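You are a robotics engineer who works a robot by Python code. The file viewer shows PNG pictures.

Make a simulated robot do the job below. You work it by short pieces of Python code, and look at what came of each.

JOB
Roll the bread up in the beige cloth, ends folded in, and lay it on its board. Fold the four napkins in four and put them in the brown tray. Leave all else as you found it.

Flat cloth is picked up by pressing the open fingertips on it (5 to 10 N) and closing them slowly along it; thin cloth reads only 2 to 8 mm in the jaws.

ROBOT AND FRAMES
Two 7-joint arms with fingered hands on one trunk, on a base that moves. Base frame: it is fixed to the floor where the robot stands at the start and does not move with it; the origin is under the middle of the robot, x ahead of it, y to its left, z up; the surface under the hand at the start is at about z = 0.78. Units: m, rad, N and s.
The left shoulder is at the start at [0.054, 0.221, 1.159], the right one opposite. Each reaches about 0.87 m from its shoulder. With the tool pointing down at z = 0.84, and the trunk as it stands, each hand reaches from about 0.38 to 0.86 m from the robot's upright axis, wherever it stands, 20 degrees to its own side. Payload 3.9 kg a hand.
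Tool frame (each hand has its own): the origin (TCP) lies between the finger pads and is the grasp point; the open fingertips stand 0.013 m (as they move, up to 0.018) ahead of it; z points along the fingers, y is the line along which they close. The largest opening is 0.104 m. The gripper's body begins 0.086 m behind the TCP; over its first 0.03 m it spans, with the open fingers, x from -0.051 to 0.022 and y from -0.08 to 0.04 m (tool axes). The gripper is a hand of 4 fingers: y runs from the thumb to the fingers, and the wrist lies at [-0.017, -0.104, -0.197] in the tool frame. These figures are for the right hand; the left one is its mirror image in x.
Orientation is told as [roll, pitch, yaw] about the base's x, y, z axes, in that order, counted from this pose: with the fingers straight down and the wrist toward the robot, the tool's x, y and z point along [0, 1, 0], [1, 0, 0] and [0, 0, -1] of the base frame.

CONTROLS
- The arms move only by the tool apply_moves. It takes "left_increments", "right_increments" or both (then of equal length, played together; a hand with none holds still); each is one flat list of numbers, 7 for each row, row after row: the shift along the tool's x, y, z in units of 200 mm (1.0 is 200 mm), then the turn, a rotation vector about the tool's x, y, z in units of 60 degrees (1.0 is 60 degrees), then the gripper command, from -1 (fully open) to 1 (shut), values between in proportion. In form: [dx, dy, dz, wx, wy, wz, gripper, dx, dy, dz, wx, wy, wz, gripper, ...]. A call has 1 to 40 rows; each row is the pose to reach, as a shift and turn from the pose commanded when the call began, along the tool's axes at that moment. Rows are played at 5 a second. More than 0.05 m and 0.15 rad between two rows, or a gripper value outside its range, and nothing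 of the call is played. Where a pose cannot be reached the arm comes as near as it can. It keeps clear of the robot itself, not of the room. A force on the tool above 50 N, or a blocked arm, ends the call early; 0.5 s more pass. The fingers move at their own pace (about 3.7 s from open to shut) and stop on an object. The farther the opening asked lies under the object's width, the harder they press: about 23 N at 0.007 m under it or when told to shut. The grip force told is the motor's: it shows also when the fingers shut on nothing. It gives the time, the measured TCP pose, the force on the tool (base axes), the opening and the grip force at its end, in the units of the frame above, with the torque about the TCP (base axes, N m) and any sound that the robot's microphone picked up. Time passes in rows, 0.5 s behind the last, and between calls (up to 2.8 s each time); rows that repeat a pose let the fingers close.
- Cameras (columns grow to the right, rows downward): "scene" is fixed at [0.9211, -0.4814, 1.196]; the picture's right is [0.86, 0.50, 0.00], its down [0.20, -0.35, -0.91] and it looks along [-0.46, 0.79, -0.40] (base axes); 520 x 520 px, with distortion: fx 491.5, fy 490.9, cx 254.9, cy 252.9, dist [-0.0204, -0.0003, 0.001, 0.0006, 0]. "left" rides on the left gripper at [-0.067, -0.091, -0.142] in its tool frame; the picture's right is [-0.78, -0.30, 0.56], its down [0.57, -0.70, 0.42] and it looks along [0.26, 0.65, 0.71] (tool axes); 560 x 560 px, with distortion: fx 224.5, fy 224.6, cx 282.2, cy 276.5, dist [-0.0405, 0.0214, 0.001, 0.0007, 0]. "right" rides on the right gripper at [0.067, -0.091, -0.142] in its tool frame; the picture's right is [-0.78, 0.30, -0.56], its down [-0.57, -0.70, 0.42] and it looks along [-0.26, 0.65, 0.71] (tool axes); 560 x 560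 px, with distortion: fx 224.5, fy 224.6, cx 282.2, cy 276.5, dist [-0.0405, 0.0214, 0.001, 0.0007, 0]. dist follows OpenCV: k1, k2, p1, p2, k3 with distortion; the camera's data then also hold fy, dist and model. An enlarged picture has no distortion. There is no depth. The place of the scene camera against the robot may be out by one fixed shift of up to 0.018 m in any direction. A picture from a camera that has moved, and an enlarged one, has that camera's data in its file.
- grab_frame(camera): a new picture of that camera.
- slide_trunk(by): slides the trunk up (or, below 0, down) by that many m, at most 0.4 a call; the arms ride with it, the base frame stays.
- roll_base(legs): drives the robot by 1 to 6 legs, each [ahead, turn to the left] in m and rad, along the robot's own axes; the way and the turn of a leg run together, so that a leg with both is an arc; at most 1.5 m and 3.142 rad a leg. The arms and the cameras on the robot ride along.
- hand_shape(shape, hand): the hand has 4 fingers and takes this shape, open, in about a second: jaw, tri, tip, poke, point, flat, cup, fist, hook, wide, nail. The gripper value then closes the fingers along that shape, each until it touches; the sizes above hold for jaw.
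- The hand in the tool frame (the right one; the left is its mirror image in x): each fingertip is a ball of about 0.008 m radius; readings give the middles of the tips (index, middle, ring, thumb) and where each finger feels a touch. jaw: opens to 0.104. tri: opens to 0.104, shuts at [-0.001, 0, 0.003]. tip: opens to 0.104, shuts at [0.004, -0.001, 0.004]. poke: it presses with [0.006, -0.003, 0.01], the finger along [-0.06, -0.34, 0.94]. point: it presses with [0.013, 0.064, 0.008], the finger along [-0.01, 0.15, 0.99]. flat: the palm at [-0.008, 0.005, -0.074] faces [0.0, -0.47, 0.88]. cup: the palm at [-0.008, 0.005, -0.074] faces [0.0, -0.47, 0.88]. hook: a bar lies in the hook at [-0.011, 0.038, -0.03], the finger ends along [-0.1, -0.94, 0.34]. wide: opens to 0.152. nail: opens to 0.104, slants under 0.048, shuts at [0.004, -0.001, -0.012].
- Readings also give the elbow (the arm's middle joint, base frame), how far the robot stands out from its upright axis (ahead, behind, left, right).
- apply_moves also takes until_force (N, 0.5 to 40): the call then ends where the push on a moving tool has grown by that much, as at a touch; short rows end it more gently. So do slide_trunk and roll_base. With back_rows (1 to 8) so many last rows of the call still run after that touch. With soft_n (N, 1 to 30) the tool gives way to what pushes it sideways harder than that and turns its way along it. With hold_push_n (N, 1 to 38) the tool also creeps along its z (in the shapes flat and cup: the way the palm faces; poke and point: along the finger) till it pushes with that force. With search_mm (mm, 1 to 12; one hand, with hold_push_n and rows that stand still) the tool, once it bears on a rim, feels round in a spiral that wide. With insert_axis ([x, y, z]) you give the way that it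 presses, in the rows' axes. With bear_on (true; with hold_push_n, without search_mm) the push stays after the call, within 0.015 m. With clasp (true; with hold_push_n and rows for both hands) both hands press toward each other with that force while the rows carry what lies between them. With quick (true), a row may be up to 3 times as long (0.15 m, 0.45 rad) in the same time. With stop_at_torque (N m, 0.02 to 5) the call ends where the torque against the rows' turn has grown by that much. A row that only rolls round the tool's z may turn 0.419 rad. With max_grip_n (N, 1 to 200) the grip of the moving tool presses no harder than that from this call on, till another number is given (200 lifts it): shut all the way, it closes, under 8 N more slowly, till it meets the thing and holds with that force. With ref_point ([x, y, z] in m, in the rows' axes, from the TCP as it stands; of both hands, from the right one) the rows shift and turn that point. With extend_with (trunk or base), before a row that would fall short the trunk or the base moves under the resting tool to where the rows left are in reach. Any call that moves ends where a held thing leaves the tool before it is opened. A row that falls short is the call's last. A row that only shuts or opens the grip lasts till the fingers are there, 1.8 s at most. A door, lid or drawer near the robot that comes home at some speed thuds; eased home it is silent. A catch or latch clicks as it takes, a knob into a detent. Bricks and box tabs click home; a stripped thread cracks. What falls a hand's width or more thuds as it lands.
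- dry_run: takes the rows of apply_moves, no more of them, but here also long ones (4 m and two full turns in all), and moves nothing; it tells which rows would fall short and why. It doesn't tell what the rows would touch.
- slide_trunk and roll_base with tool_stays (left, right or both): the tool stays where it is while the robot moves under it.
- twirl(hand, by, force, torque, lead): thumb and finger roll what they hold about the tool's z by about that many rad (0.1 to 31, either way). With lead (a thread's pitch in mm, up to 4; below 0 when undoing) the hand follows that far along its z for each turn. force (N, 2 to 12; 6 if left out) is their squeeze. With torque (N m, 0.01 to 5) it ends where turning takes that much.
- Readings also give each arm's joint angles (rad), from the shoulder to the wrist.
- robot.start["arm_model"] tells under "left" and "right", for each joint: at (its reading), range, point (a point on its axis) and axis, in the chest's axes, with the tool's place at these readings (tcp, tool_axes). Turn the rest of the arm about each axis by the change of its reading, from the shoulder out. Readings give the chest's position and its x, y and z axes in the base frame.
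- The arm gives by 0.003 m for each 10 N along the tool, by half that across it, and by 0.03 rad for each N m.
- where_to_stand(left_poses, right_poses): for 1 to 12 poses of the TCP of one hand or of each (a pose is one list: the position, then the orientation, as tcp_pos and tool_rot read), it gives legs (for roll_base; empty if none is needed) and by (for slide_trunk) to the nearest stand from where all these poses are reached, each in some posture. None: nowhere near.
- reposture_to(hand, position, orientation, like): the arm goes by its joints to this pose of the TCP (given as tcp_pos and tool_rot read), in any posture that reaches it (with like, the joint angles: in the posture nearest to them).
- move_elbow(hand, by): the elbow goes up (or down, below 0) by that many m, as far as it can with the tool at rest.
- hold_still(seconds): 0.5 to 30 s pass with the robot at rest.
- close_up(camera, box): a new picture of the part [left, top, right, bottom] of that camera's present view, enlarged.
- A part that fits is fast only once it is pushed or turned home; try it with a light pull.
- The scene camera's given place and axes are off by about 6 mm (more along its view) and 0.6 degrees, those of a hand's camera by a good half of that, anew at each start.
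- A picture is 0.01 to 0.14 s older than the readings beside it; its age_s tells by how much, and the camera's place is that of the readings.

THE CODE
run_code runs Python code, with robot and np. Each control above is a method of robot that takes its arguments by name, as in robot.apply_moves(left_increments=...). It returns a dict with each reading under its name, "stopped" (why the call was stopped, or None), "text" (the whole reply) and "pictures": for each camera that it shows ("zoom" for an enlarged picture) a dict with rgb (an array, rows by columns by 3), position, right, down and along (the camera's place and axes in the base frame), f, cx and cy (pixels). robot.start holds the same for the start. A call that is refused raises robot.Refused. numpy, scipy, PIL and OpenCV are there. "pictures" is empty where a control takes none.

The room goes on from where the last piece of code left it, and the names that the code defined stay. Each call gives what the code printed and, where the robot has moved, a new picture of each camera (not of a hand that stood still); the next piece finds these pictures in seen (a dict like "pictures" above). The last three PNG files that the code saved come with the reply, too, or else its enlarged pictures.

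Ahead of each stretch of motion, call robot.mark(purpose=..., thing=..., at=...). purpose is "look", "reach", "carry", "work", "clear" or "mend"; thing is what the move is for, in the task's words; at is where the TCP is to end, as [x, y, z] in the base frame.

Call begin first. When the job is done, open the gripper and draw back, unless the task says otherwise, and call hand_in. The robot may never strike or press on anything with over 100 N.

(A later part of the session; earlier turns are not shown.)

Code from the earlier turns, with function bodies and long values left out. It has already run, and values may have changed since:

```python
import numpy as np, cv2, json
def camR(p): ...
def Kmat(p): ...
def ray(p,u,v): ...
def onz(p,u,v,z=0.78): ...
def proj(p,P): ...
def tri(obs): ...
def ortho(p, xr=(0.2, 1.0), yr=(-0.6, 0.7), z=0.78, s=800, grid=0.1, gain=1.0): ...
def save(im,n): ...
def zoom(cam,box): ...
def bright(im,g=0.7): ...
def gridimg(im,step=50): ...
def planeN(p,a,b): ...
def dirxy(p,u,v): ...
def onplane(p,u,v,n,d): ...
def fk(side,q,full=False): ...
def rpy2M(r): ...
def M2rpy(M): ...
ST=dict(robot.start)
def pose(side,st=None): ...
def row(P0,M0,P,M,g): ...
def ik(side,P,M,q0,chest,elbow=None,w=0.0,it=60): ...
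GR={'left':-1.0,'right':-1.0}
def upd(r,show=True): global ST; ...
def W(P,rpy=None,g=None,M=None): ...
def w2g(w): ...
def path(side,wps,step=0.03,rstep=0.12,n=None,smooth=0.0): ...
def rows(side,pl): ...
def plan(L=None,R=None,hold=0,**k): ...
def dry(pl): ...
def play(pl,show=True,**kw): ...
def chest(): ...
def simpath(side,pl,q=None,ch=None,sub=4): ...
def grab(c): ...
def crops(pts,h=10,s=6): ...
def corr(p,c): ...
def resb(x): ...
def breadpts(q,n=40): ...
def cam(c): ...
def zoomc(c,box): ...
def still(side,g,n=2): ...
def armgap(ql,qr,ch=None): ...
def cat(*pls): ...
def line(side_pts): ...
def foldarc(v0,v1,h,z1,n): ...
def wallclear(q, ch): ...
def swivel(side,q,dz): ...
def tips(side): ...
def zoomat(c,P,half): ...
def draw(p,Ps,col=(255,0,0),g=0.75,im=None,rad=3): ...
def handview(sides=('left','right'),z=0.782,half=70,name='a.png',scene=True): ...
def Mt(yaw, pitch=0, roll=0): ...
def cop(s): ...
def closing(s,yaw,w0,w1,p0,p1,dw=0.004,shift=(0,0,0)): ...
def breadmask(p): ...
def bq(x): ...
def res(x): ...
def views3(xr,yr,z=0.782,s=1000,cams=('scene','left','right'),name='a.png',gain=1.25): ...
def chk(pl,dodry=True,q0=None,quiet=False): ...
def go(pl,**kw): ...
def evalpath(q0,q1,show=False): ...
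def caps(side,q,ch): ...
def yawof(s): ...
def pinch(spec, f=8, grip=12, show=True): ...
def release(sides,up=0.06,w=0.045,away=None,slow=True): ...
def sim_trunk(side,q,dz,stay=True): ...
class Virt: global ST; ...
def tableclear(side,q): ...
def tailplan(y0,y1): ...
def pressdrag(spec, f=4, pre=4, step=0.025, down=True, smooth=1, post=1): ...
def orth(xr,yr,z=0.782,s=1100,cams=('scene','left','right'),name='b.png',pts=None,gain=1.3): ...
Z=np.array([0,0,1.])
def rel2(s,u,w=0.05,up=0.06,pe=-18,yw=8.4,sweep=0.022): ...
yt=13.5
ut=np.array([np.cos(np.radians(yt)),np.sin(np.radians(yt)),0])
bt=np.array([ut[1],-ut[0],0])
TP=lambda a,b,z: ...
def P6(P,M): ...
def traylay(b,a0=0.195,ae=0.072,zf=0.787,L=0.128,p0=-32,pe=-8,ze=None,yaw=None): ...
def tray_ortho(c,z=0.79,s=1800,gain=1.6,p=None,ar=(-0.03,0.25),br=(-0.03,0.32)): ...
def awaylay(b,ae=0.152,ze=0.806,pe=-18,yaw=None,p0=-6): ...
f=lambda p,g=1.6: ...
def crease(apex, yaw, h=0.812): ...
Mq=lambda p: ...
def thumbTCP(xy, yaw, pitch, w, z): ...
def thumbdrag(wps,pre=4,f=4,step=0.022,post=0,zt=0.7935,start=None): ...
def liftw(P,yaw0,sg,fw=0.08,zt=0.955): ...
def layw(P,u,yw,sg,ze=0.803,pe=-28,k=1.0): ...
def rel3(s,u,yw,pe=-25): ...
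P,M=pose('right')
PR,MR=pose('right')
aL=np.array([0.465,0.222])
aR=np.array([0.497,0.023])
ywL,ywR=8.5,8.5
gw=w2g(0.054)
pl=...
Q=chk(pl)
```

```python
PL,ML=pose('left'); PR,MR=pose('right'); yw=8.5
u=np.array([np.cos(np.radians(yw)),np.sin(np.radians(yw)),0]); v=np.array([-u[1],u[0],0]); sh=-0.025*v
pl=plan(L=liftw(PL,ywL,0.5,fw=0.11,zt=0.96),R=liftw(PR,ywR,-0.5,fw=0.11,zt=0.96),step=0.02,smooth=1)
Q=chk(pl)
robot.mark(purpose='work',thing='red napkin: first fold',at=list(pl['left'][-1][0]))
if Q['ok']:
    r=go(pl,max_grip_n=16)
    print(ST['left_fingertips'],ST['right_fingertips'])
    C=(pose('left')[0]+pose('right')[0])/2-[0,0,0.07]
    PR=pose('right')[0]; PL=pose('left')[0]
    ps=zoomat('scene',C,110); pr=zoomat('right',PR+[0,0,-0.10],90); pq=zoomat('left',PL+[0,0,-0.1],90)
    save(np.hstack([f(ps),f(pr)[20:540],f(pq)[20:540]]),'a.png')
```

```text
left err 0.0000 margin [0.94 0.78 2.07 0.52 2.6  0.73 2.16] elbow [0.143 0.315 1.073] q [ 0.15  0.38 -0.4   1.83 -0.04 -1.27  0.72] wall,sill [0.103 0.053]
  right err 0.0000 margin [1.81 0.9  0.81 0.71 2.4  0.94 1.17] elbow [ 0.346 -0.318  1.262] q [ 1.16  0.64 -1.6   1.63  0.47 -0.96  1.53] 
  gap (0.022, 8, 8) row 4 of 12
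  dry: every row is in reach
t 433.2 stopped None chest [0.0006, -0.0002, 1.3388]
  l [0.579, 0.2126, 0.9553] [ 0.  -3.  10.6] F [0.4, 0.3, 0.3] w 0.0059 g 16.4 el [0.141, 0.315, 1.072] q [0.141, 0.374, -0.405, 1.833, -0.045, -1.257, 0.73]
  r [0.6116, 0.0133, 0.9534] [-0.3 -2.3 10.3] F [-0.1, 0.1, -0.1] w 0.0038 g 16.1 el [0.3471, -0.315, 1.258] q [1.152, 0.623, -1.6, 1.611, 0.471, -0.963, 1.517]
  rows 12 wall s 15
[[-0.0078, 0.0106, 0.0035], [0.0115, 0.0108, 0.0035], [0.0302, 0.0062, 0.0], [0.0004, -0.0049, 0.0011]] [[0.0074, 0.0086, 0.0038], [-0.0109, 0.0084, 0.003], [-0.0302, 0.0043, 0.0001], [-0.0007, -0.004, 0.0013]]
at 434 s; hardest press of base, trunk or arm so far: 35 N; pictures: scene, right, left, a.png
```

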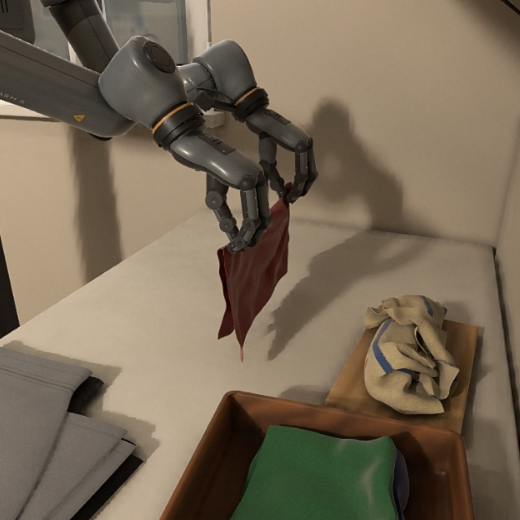

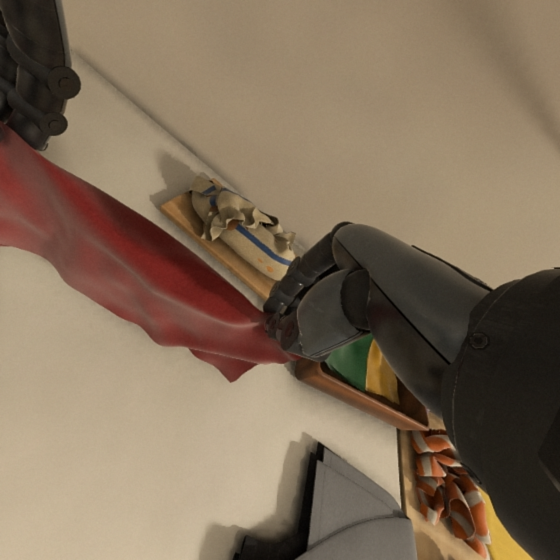

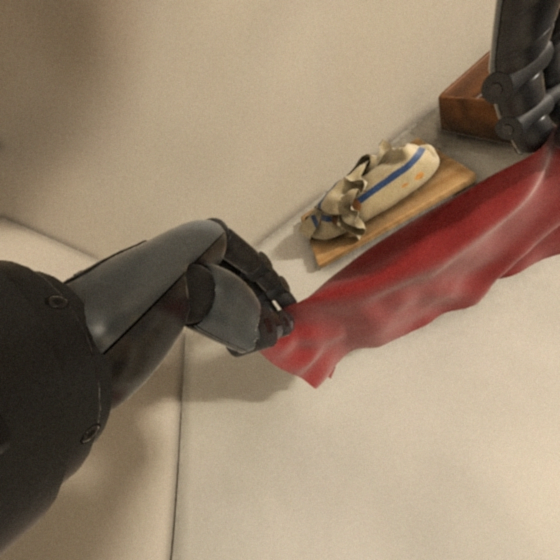

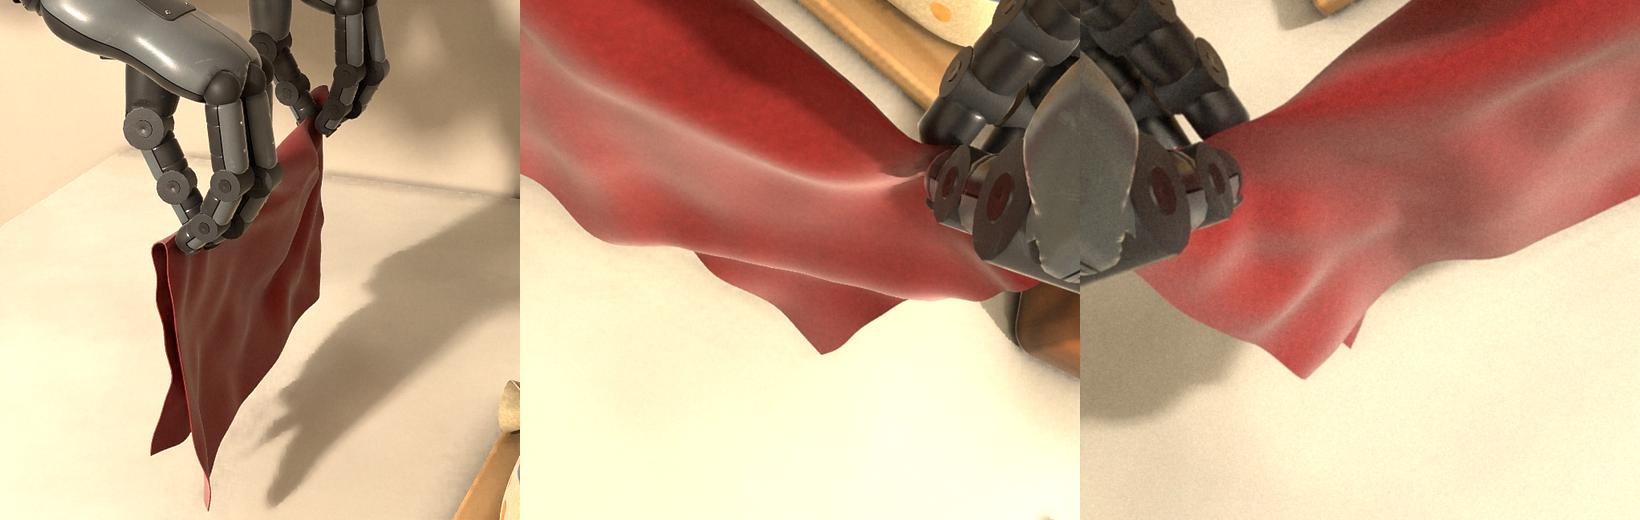

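```python
X,e=tri([(ps,151,455),(pr,822-520,354+20)]); print('near R',X-PR,e)
d=ray(ps,208,510); p0=np.array(ps['position'])
for t in np.linspace(0.61,0.66,6): print((p0+d*t-PR).round(3))
pl=plan(L=layw(PL,u,yw,0.3,pe=-25),R=layw(PR,u,yw,-0.3,pe=-25),step=0.018,smooth=1)
r=go(pl)
orth((0.3,0.7),(-0.15,0.35),gain=1.5)
save(np.hstack([f(zoomat('scene',[0.48,0.08,0.79],95),1.6),f(zoomat('scene',[0.51,-0.02,0.79],50),1.6),f(zoomat('scene',[0.48,0.2,0.79],45),1.6)]),'a.png')
```

```text
near R [-0.0097 -0.0359 -0.1345] [array([ 2.9, -0.5]), array([-0. ,  4.7])]
[ 0.047 -0.071 -0.13 ]
[ 0.043 -0.064 -0.136]
[ 0.039 -0.057 -0.141]
[ 0.035 -0.05  -0.147]
[ 0.03  -0.043 -0.153]
[ 0.026 -0.037 -0.159]
t 438.5 stopped None chest [0.0003, -0.0001, 1.3382]
  l [0.4051, 0.1866, 0.8046] [  0.3 -24.7   8.5] F [0.1, 0.3, 0.8] w 0.0059 g 15.7 el [-0.067, 0.2731, 1.084] q [-0.548, 0.248, -0.429, 1.632, -1.515, -0.417, 1.773]
  r [0.4388, -0.013, 0.8026] [  0.1 -25.1   8.9] F [0.2, -0.2, -0.1] w 0.0038 g 15.8 el [0.25, -0.3379, 1.1351] q [0.654, 0.571, -1.866, 1.539, -0.654, -1.201, 2.204]
  rows 14 wall s 15
at 439 s; hardest press of base, trunk or arm so far: 35 N; pictures: scene, right, left, b.png, a.png
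```

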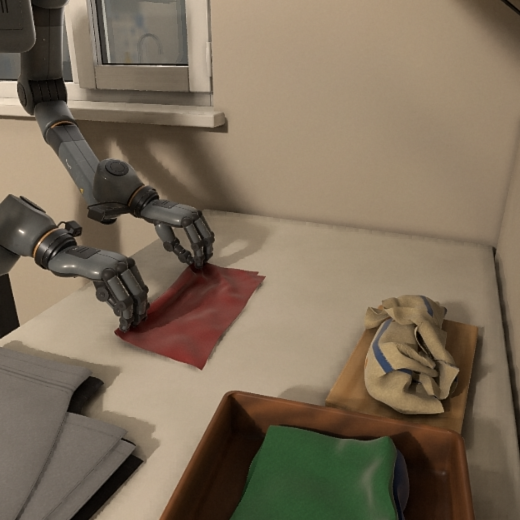

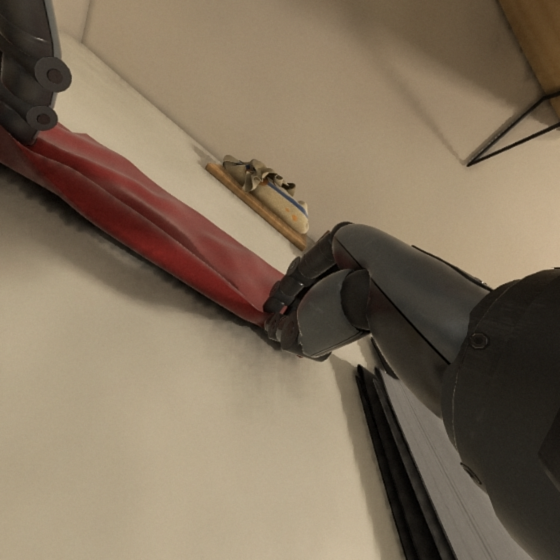

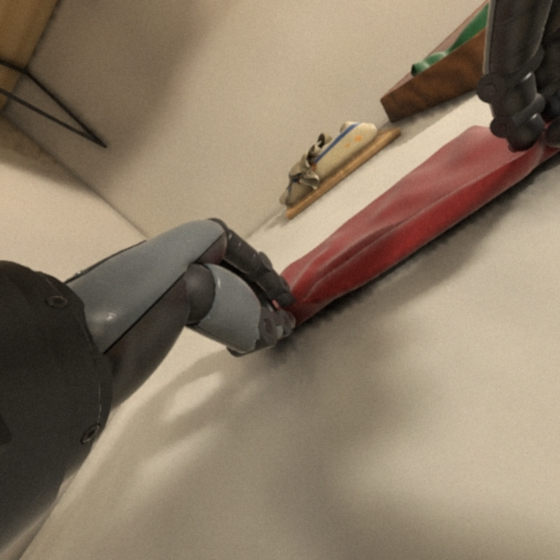

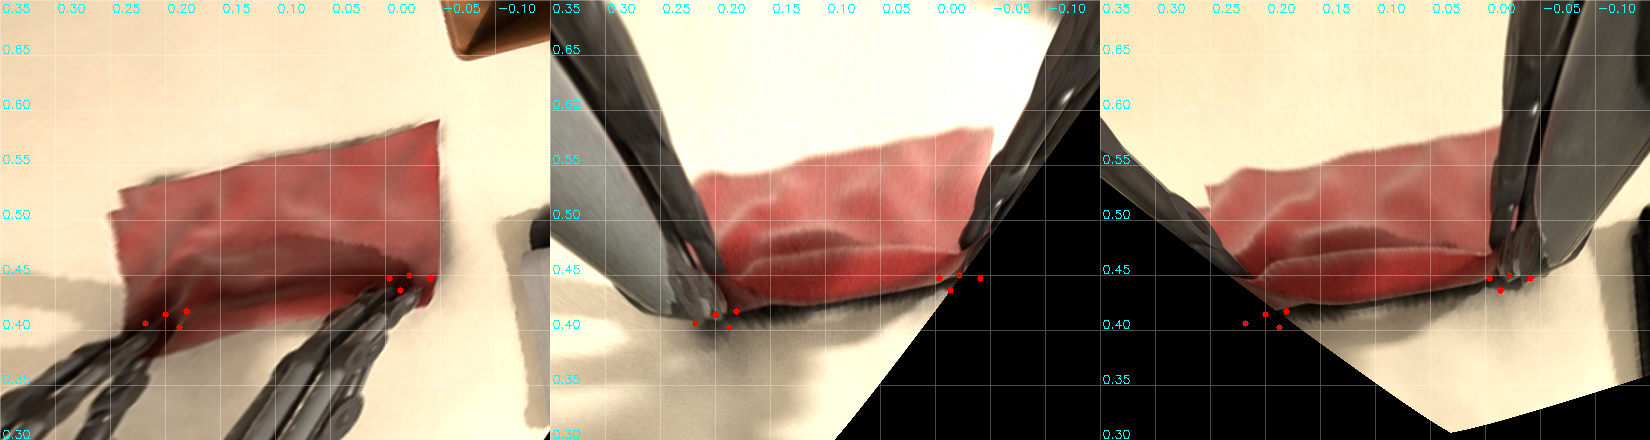

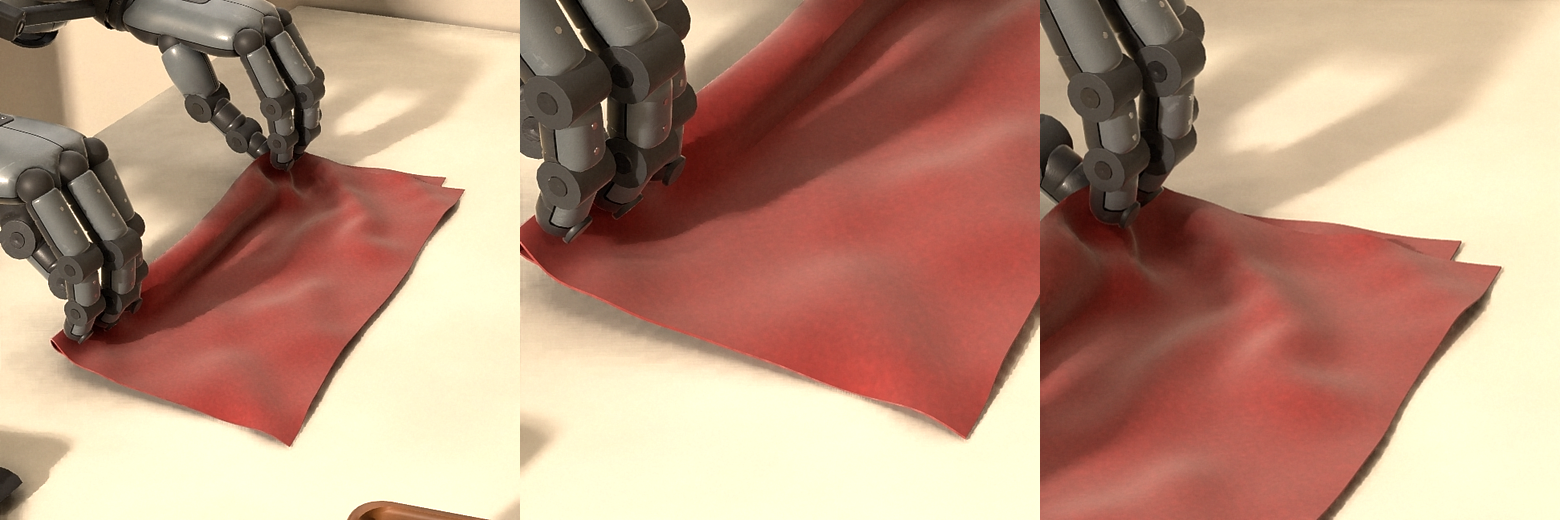

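```python
pl={s:rel3(s,u,yw) for s in('left','right')}
pl['right']=[(P_-[0,0,0.0015 if 2<=k<=6 else 0],M_,g_) for k,(P_,M_,g_) in enumerate(pl['right'])]
robot.mark(purpose='clear',thing='red napkin',at=list(pl['left'][-1][0]))
r=go(pl)
orth((0.3,0.7),(-0.15,0.35),gain=1.5)
save(np.hstack([f(zoomat('scene',[0.48,0.08,0.79],95),1.6),f(zoomat('scene',[0.49,-0.02,0.79],50),1.6),f(zoomat('scene',[0.46,0.2,0.79],45),1.6)]),'a.png')
```

```text
t 441.1 stopped None chest [0.0005, 0.0001, 1.3387]
  l [0.3693, 0.1812, 0.8493] [-0.1 -2.   8.5] F [0.2, 0.3, 0.3] w 0.049 g 0.0 el [-0.063, 0.3041, 1.0909] q [-0.522, 0.37, -0.581, 2.061, -0.478, -0.929, 0.881]
  r [0.4029, -0.0185, 0.8506] [-0.3 -2.3  8.3] F [0.2, -0.3, -0.2] w 0.0491 g 0.1 el [0.271, -0.3699, 1.178] q [0.766, 0.723, -1.78, 1.951, -0.105, -1.215, 1.857]
  rows 10 wall s 9
at 441 s; hardest press of base, trunk or arm so far: 35 N; pictures: scene, right, left, b.png, a.png
```

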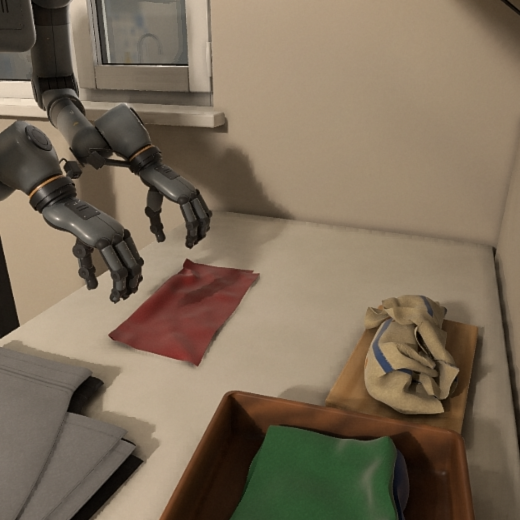

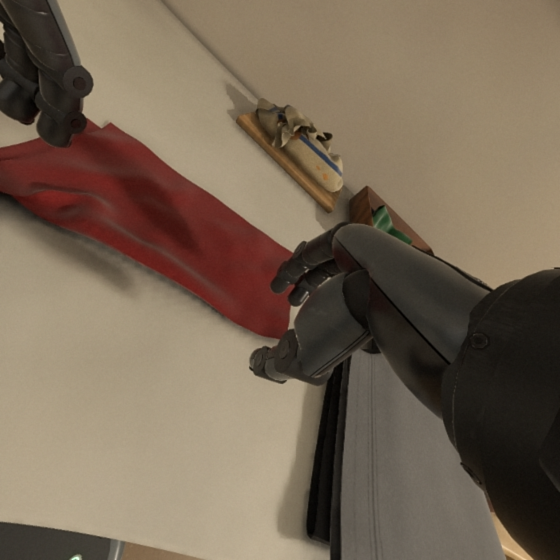

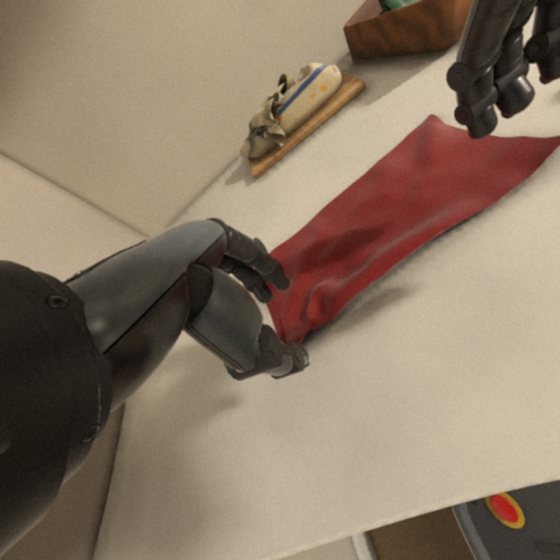

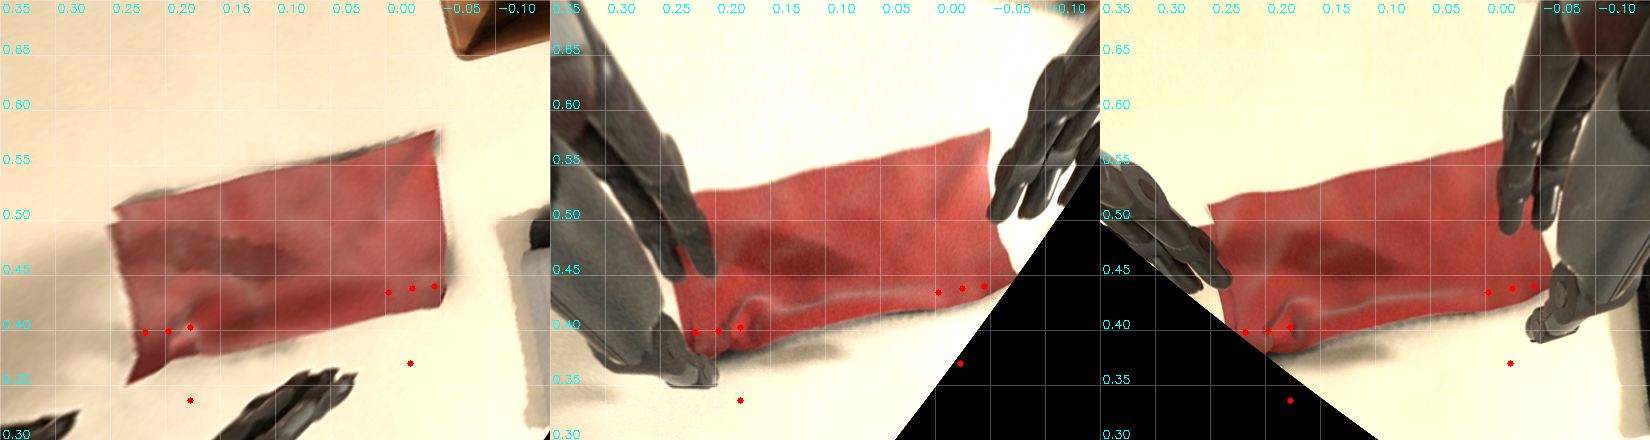

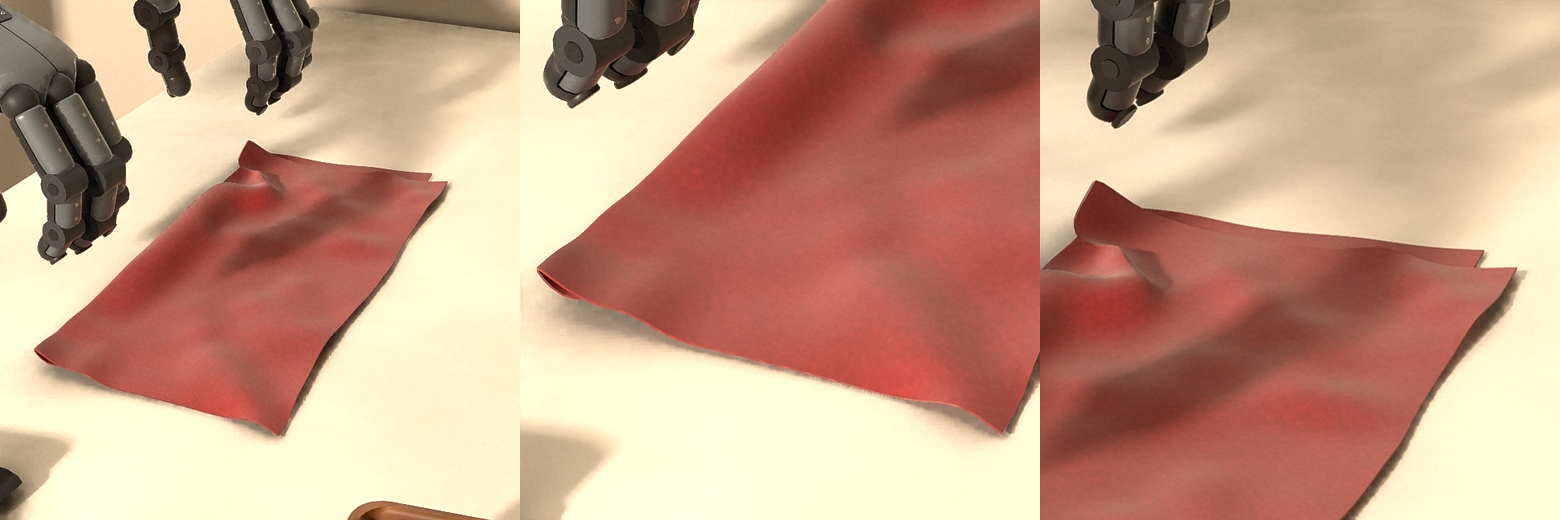

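```python
C2=np.array([0.461,0.091,0.0]); y2=101; g2=w2g(0.058)
PL,ML=pose('left'); PR,MR=pose('right')
plA=plan(L=[W([0.47,0.24,0.89],M=Mt(22,-6),g=0.3),W([0.69,0.37,0.96],M=Mt(32,-12),g=0.3)],R=[W([0.43,0.02,0.865],M=Mt(48,-3)),W(C2+0.85*Z,M=Mt(y2-8,-1),g=g2),W(C2+0.809*Z,M=Mt(y2,-0.6))],smooth=1)
Q=chk(plA)
robot.mark(purpose='reach',thing='red napkin, middle for the second fold',at=list(C2+0.809*Z))
r=go(plA)
orth((0.3,0.7),(-0.15,0.35),cams=('scene','right'),gain=1.5)
```

```text
left err 0.0000 margin [0.68 0.68 2.02 0.47 2.4  0.89 2.08] elbow [0.215 0.311 1.099] q [ 0.39  0.36 -0.18  1.31 -0.21 -1.03  0.91] wall,sill [0.116 0.07 ]
  right err 0.0000 margin [1.61 0.66 0.3  0.57 2.71 0.89 1.21] elbow [ 0.363 -0.213  1.254] q [ 1.31  0.26 -2.26  1.11  0.15  0.39  1.09] 
  gap (0.037, 8, 8) row 1 of 14
  dry: every row is in reach
t 445.1 stopped None chest [0.0001, 0.0, 1.3378]
  l [0.6906, 0.3697, 0.9591] [ -0.1 -12.1  31.7] F [0.1, 0.4, 0.9] w 0.0365 g 0.0 el [0.2151, 0.3108, 1.098] q [0.387, 0.365, -0.182, 1.316, -0.211, -1.028, 0.904]
  r [0.4608, 0.0904, 0.8091] [  0.   -0.6 100.8] F [0.2, -0.1, 0.1] w 0.057 g 0.0 el [0.3639, -0.2121, 1.2561] q [1.321, 0.257, -2.281, 1.124, 0.204, 0.387, 1.059]
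  rows 14 wall s 4
at 445 s; hardest press of base, trunk or arm so far: 35 N; pictures: scene, right, left, b.png
```

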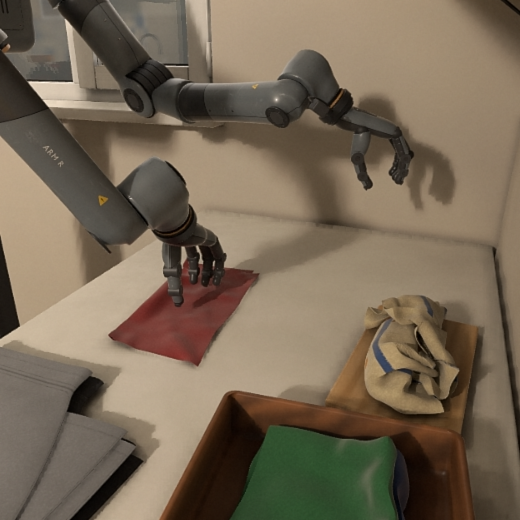

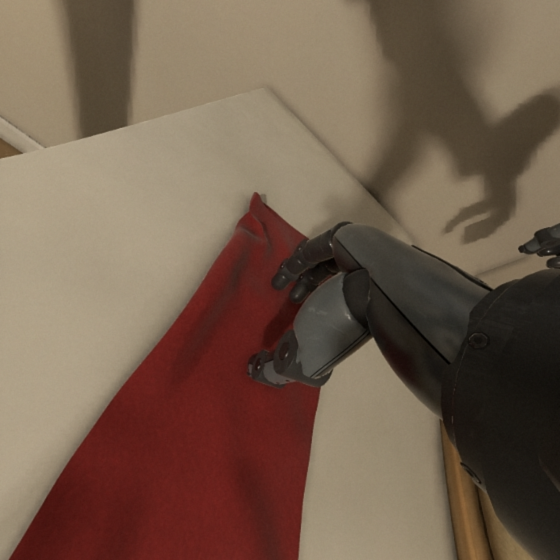

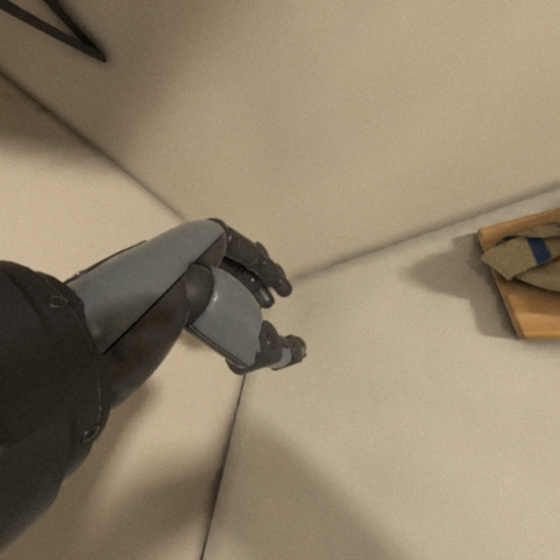

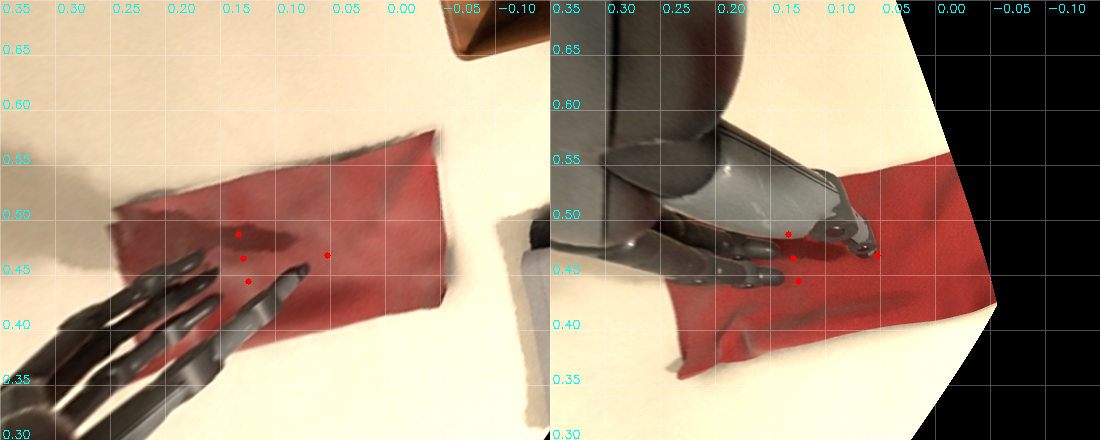

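```python
robot.mark(purpose='work',thing='red napkin: pinch for the second fold',at=[0.46,0.092,0.794])
r=pinch({'right':dict(off=(-0.001,0.001),yaw=y2,z=0.7975)},f=8,grip=12)
orth((0.3,0.7),(-0.15,0.35),cams=('scene','right'),gain=1.5)
handview(('right',))
```

```text
t 449.2 stopped None chest [-0.0009, -0.0001, 1.3377]
  l [0.6895, 0.3693, 0.9599] [ -0.1 -12.2  31.7] F [0.1, 0.3, 0.6] w 0.0365 g 0.1 el [0.214, 0.3111, 1.0981] q [0.386, 0.365, -0.182, 1.318, -0.211, -1.03, 0.904]
  r [0.4601, 0.0939, 0.7906] [  0.   -2.6 101.3] F [0.0, 0.8, 8.3] w 0.0104 g 11.5 el [0.354, -0.209, 1.2321] q [1.241, 0.222, -2.264, 1.019, 0.215, 0.438, 1.005]
  rows 19 wall s 15
right cop [0.0052 0.0054] [[0.0079, 0.0099, 0.0031], [-0.0112, 0.012, 0.003], [-0.0298, 0.0082, -0.0004], [0.0003, -0.0052, -0.0001]]
at 449 s; hardest press of base, trunk or arm so far: 35 N; pictures: scene, right, b.png, a.png
```

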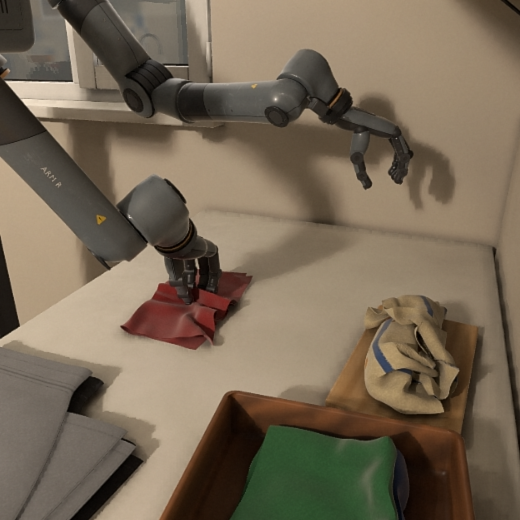

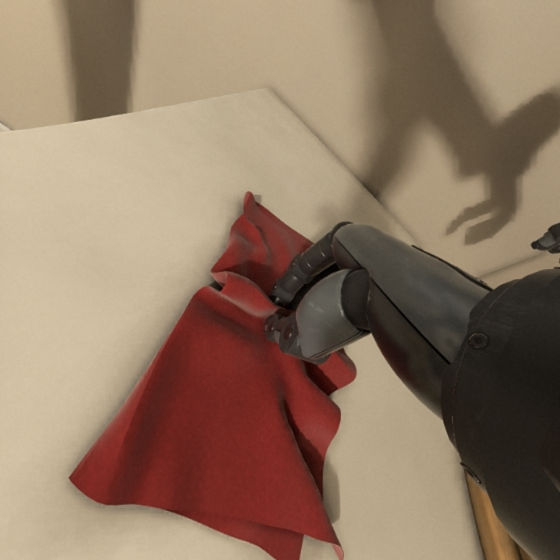

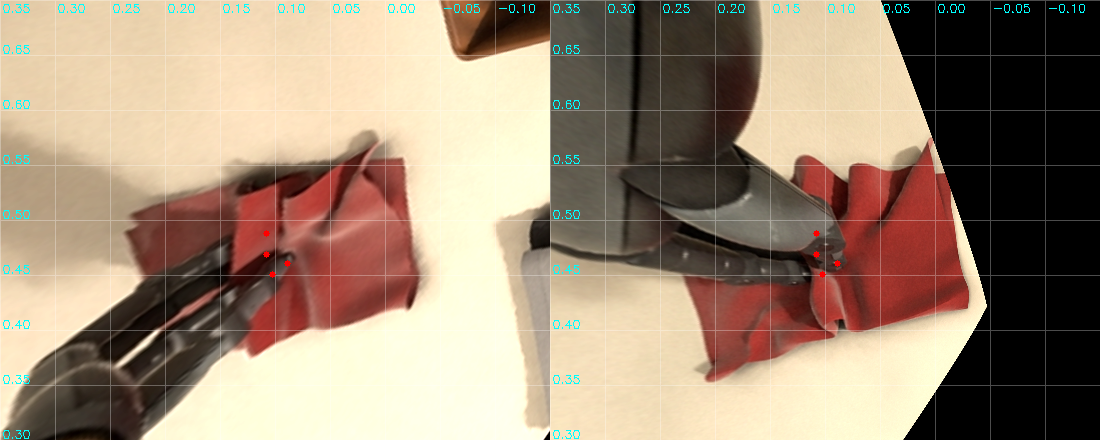

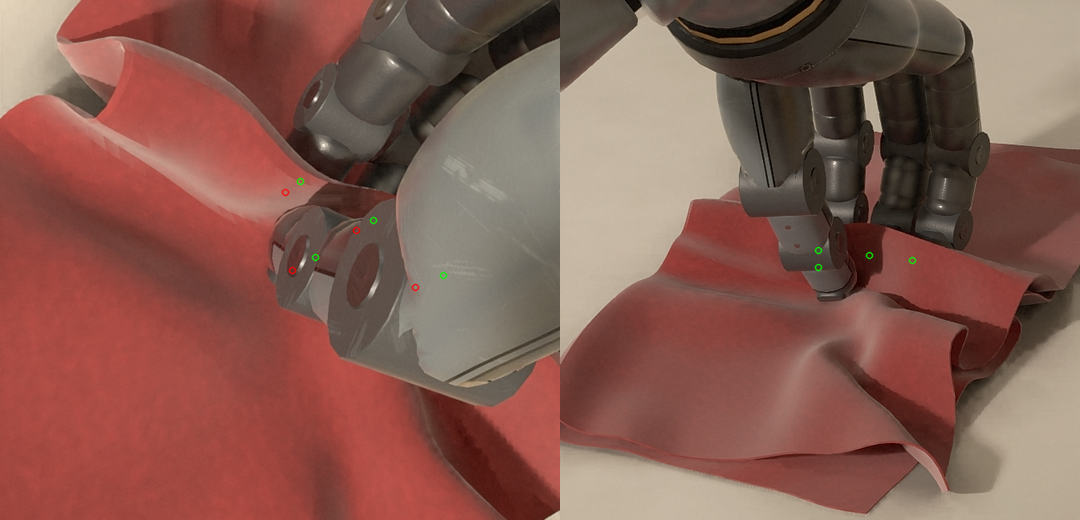

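```python
PR,MR=pose('right'); b2=0.195
robot.mark(purpose='carry',thing='red napkin to the brown tray',at=list(TP(0.135,b2,0.825)))
pl=plan(R=[W(PR+0.02*Z),W(PR+0.115*Z),W([0.47,0.075,0.96],M=Mt(86,-4)),W([0.53,-0.03,0.985],M=Mt(52,-5)),W([0.61,-0.19,0.995],M=Mt(24,-6)),W(TP(-0.05,b2,0.99),M=Mt(yt,-7))],step=0.024,rstep=0.1,smooth=1)
chk(pl)
r=go(pl,max_grip_n=16)
print(ST['right_fingertips'])
C=pose('right')[0]-[0,0,0.07]
save(np.hstack([f(zoomat('scene',C,130)),f(zoomat('right',C,110))[20:540]]),'a.png')
ql,qr=ST['left_joint angles'],ST['right_joint angles']
for dz in(-0.07,-0.14,-0.21,-0.27):
    q_=sim_trunk('left',ql,dz); q2=sim_trunk('right',qr,dz)
    with Virt(dz,q_,q2):
        print(dz,wallclear(q_,chest()),tableclear('left',q_),np.round(ST['right_joint angles'],2))
        if dz<-0.2:
            for pe,ae in((-20,0.135),(-25,0.14),(-32,0.16)):
                plC=plan(R=awaylay(b2,ae=ae,pe=pe,ze=0.828),smooth=1); o=simpath('right',plC['right'],sub=2)
                print('   ',pe,ae,'err %.4f'%max(x[1] for x in o),o[-1][0].round(2))
```

```text
right err 0.0000 margin [1.37 0.68 0.31 0.6  2.43 1.6  1.45] elbow [ 0.282 -0.436  1.367] q [ 1.38  1.21 -2.07  1.45  0.43 -0.08  1.53] 
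  gap (0.112, 2, 5) row 7 of 28
  dry: every row is in reach
t 455.5 stopped None chest [0.0002, 0.0, 1.3358]
  l [0.6902, 0.3694, 0.9595] [ -0.1 -12.1  31.7] F [0.2, 0.4, 0.6] w 0.0365 g 0.1 el [0.2139, 0.3111, 1.0959] q [0.387, 0.367, -0.18, 1.323, -0.209, -1.035, 0.901]
  r [0.6844, -0.325, 0.9874] [-0.3 -6.9 13.4] F [0.1, -0.1, -0.3] w 0.0058 g 16.1 el [0.281, -0.4369, 1.364] q [1.37, 1.213, -2.053, 1.464, 0.464, -0.101, 1.482]
  rows 28 wall s 27
[[0.0079, 0.0099, 0.0031], [-0.0115, 0.0106, 0.0041], [-0.0302, 0.0059, 0.0005], [-0.0007, -0.0052, 0.0015]]
-0.07 (0.13, 0.075) 0.174 [ 1.73  1.25 -2.36  1.59  0.62 -0.07  1.47]
-0.14 (0.127, 0.073) 0.12 [ 2.14  1.2  -2.55  1.71  0.92  0.01  1.35]
-0.21 (0.127, 0.083) 0.074 [ 2.95  1.63 -2.55  2.29  0.03  0.12  1.83]
    -20 0.135 err 0.0441 [ 1.4   0.52 -2.55  0.47  1.18  0.34  1.53]
    -25 0.14 err 0.0235 [ 1.32  0.47 -2.53  0.37  1.33  0.32  1.32]
    -32 0.16 err 0.0437 [ 1.34  0.51 -2.16  0.51  1.57  0.25  0.73]
-0.27 (0.129, 0.101) 0.042 [ 2.16  1.36 -2.44  1.37 -0.68  0.54  2.81]
    -20 0.135 err 0.0010 [ 1.32  0.56 -2.06  0.21  0.12  0.46  2.09]
    -25 0.14 err 0.0000 [ 1.26  0.62 -1.69  0.33 -0.1   0.34  1.96]
    -32 0.16 err 0.0070 [ 1.24  0.56 -1.73  0.34  0.45  0.26  1.46]
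at 456 s; hardest press of base, trunk or arm so far: 35 N; pictures: scene, right, a.png
```

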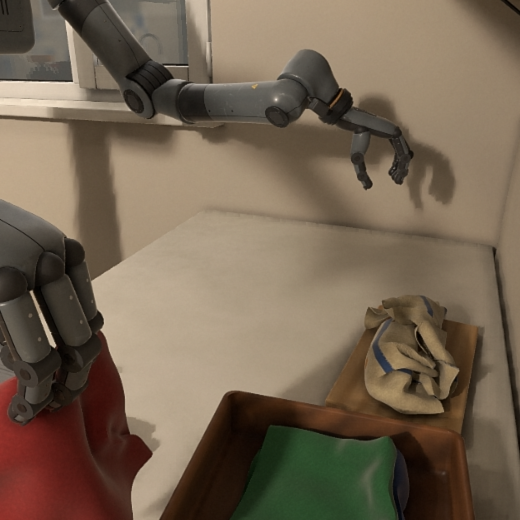

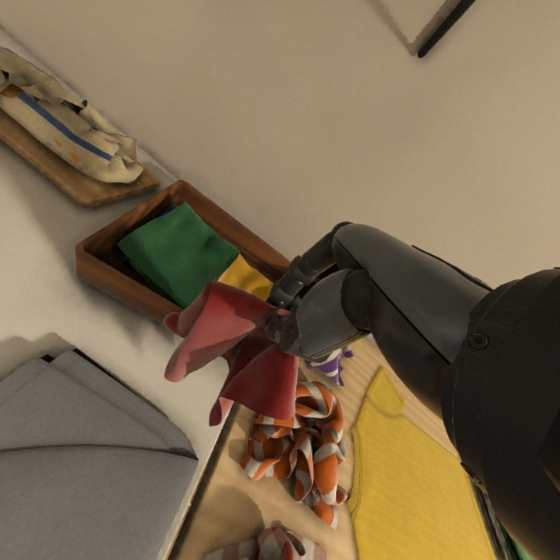

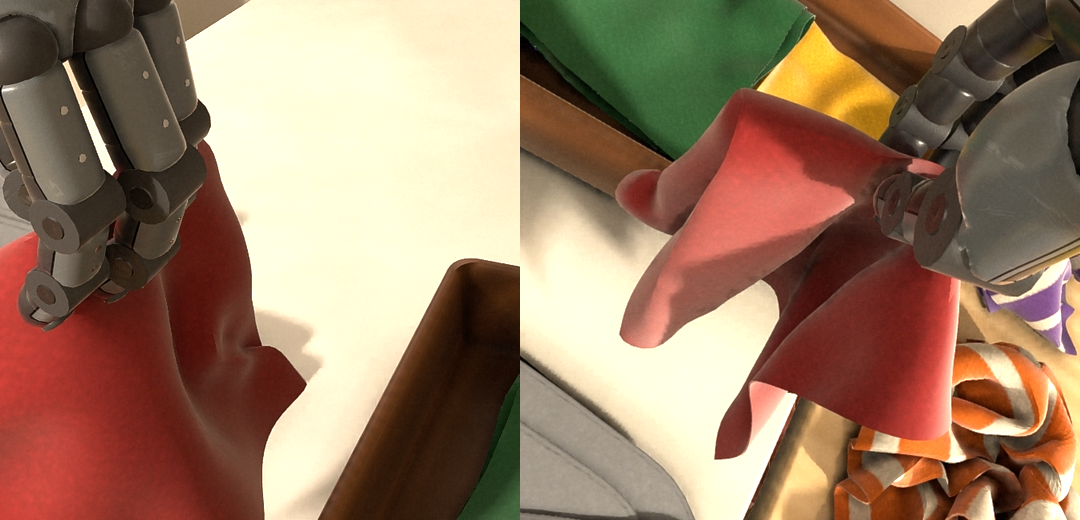

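```python
for de in(-0.05,-0.1,-0.14):
    q1=swivel('right',qr,de); print(de,q1.round(2))
    for dz in(-0.25,):
        q2=sim_trunk('right',q1,dz)
        with Virt(dz,sim_trunk('left',ql,dz),q2):
            print('  ',q2.round(2),tableclear('left',ST['left_joint angles']))
            for pe,ae in((-20,0.135),(-25,0.14),(-32,0.16)):
                plC=plan(R=awaylay(b2,ae=ae,pe=pe,ze=0.828),smooth=1); o=simpath('right',plC['right'],sub=2)
                print('   ',pe,ae,'err %.4f'%max(x[1] for x in o),o[-1][0].round(2),o[-1][2][3].round(3))
P=pose('right')[0]
pr=zoomat('right',C,110)
for nm,uv,z in[('ridge R end',(430,455),-0.03),('corner',(232,402),-0.08),('corner2',(197,478),-0.13),('L lobe',(112,365),-0.12),('ridge L',(225,110),0.01)]:
    d=onz(pr,*uv,P[2]+z)-P; print(nm,'a %.3f b %.3f z %.3f'%(d@ut,d@bt,d[2]),'dist %.3f'%np.linalg.norm(d))
save(f(zoomc('scene',[0,300,220,520]),1.7),'a.png')
```

```text
-0.05 [ 1.02  1.24 -1.49  1.54  0.91 -0.35  0.8 ]
   [ 1.45  1.49 -1.39  1.72  1.5  -0.78  0.43] 0.052
    -20 0.135 err 0.0000 [ 1.28  0.61 -1.26  0.55  1.69 -0.4  -0.18] [ 0.364 -0.3    1.049]
    -25 0.14 err 0.0000 [ 1.25  0.66 -1.3   0.64  1.66 -0.27 -0.11] [ 0.358 -0.315  1.043]
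    -32 0.16 err 0.0043 [ 1.34  0.47 -2.4   0.36  1.48  0.31  1.08] [ 0.366 -0.273  1.027]
-0.1 [ 0.75  1.16 -1.06  1.53  0.94 -0.53  0.55]
   [ 1.08  1.4  -0.89  1.71  1.36 -0.95  0.4 ] 0.052
    -20 0.135 err 0.0000 [ 1.21  0.58 -0.98  0.54  1.44 -0.47 -0.19] [ 0.362 -0.297  1.034]
    -25 0.14 err 0.0000 [ 1.16  0.62 -1.    0.63  1.41 -0.35 -0.13] [ 0.354 -0.312  1.024]
    -32 0.16 err 0.0043 [ 1.21  0.47 -0.73  0.36  1.65 -0.31 -0.66] [ 0.366 -0.272  1.029]
-0.14 [ 0.59  1.04 -0.78  1.52  0.9  -0.67  0.39]
   [ 0.89  1.27 -0.6   1.69  1.25 -1.1   0.35] 0.052
    -20 0.135 err 0.0000 [ 1.18  0.54 -0.79  0.52  1.29 -0.52 -0.22] [ 0.361 -0.291  1.026]
    -25 0.14 err 0.0000 [ 1.12  0.57 -0.79  0.62  1.26 -0.41 -0.18] [ 0.353 -0.306  1.012]
    -32 0.16 err 0.0042 [ 1.2   0.47 -0.68  0.36  1.61 -0.32 -0.66] [ 0.366 -0.272  1.028]
ridge R end a -0.048 b 0.054 z -0.030 dist 0.078
corner a -0.044 b 0.004 z -0.080 dist 0.091
corner2 a -0.058 b 0.019 z -0.130 dist 0.144
L lobe a -0.038 b -0.033 z -0.120 dist 0.130
ridge L a -0.010 b -0.059 z 0.010 dist 0.061
at 457 s; hardest press of base, trunk or arm so far: 35 N; pictures: a.png
```

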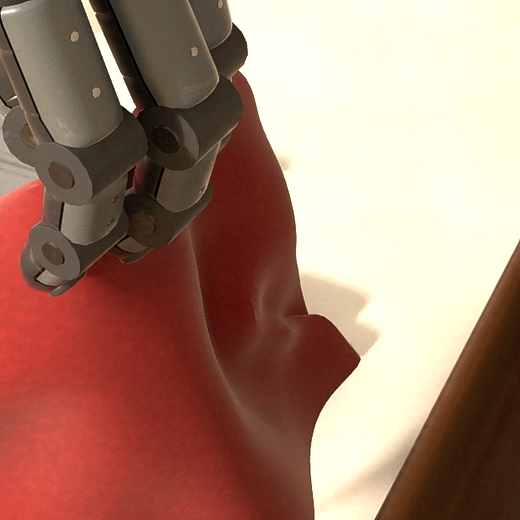

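```python
r=robot.move_elbow(hand='right',by=-0.05); upd(r)
r=robot.slide_trunk(by=-0.265,tool_stays='both'); upd(r)
print(wallclear(ST['left_joint angles'],chest()),tableclear('left',ST['left_joint angles']))
pl=plan(R=[W(TP(-0.06,0.208,0.965),M=Mt(yt,-2)),W(TP(-0.056,0.212,0.935),M=Mt(yt,0)),W(TP(-0.01,0.208,0.918),M=Mt(yt,0)),W(TP(0.04,0.2,0.898),M=Mt(yt,-3))],step=0.014,rstep=0.07,smooth=1)
r=go(pl)
C=pose('right')[0]+[-0.03,0,-0.05]
save(f(zoomat('right',C,130)),'a.png')
save(tray_ortho('right',0.85,ar=(-0.1,0.25),br=(-0.03,0.35)),'b.png')
```

```text
t 458.7 stopped None chest [0.0, -0.0004, 1.3367]
  l [0.6901, 0.3691, 0.9594] [  0.  -12.1  31.7] F [-0.1, 0.3, 0.7] w 0.0365 g 0.0 el [0.214, 0.3111, 1.0969] q [0.386, 0.365, -0.18, 1.319, -0.211, -1.033, 0.902]
  r [0.6837, -0.3254, 0.9863] [-0.3 -7.  13.5] F [0.2, -0.2, 0.0] w 0.0058 g 16.2 el [0.2549, -0.456, 1.3141] q [1.021, 1.237, -1.494, 1.534, 0.897, -0.347, 0.806]
t 463.2 stopped None chest [0.0005, -0.0001, 1.0735]
  l [0.6905, 0.3691, 0.9599] [ -0.1 -12.1  31.9] F [-0.1, 0.4, 0.7] w 0.0365 g 0.0 el [0.2931, 0.3291, 0.908] q [0.717, 0.489, -0.052, 1.604, 0.0, -1.609, 0.654]
  r [0.6849, -0.3252, 0.9878] [-0.1 -6.9 13.4] F [0.2, 0.0, -0.2] w 0.0058 g 15.6 el [0.2253, -0.4661, 1.16] q [1.468, 1.489, -1.367, 1.712, 1.525, -0.808, 0.412]
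(0.128, 0.098) 0.046
t 466.2 stopped None chest [0.0, -0.0003, 1.0724]
  l [0.6903, 0.3693, 0.9596] [ -0.1 -12.1  32. ] F [-0.2, 0.6, 0.9] w 0.0365 g 0.0 el [0.2929, 0.3289, 0.9069] q [0.719, 0.489, -0.052, 1.604, 0.0, -1.609, 0.654]
  r [0.773, -0.3064, 0.8965] [ 0.2 -3.  13.6] F [-0.1, 0.0, 0.0] w 0.0058 g 15.5 el [0.317, -0.399, 1.1121] q [1.414, 1.065, -1.408, 1.189, 1.576, -0.771, 0.23]
  rows 12 wall s 15
at 467 s; hardest press of base, trunk or arm so far: 35 N; pictures: scene, right, a.png, b.png
```

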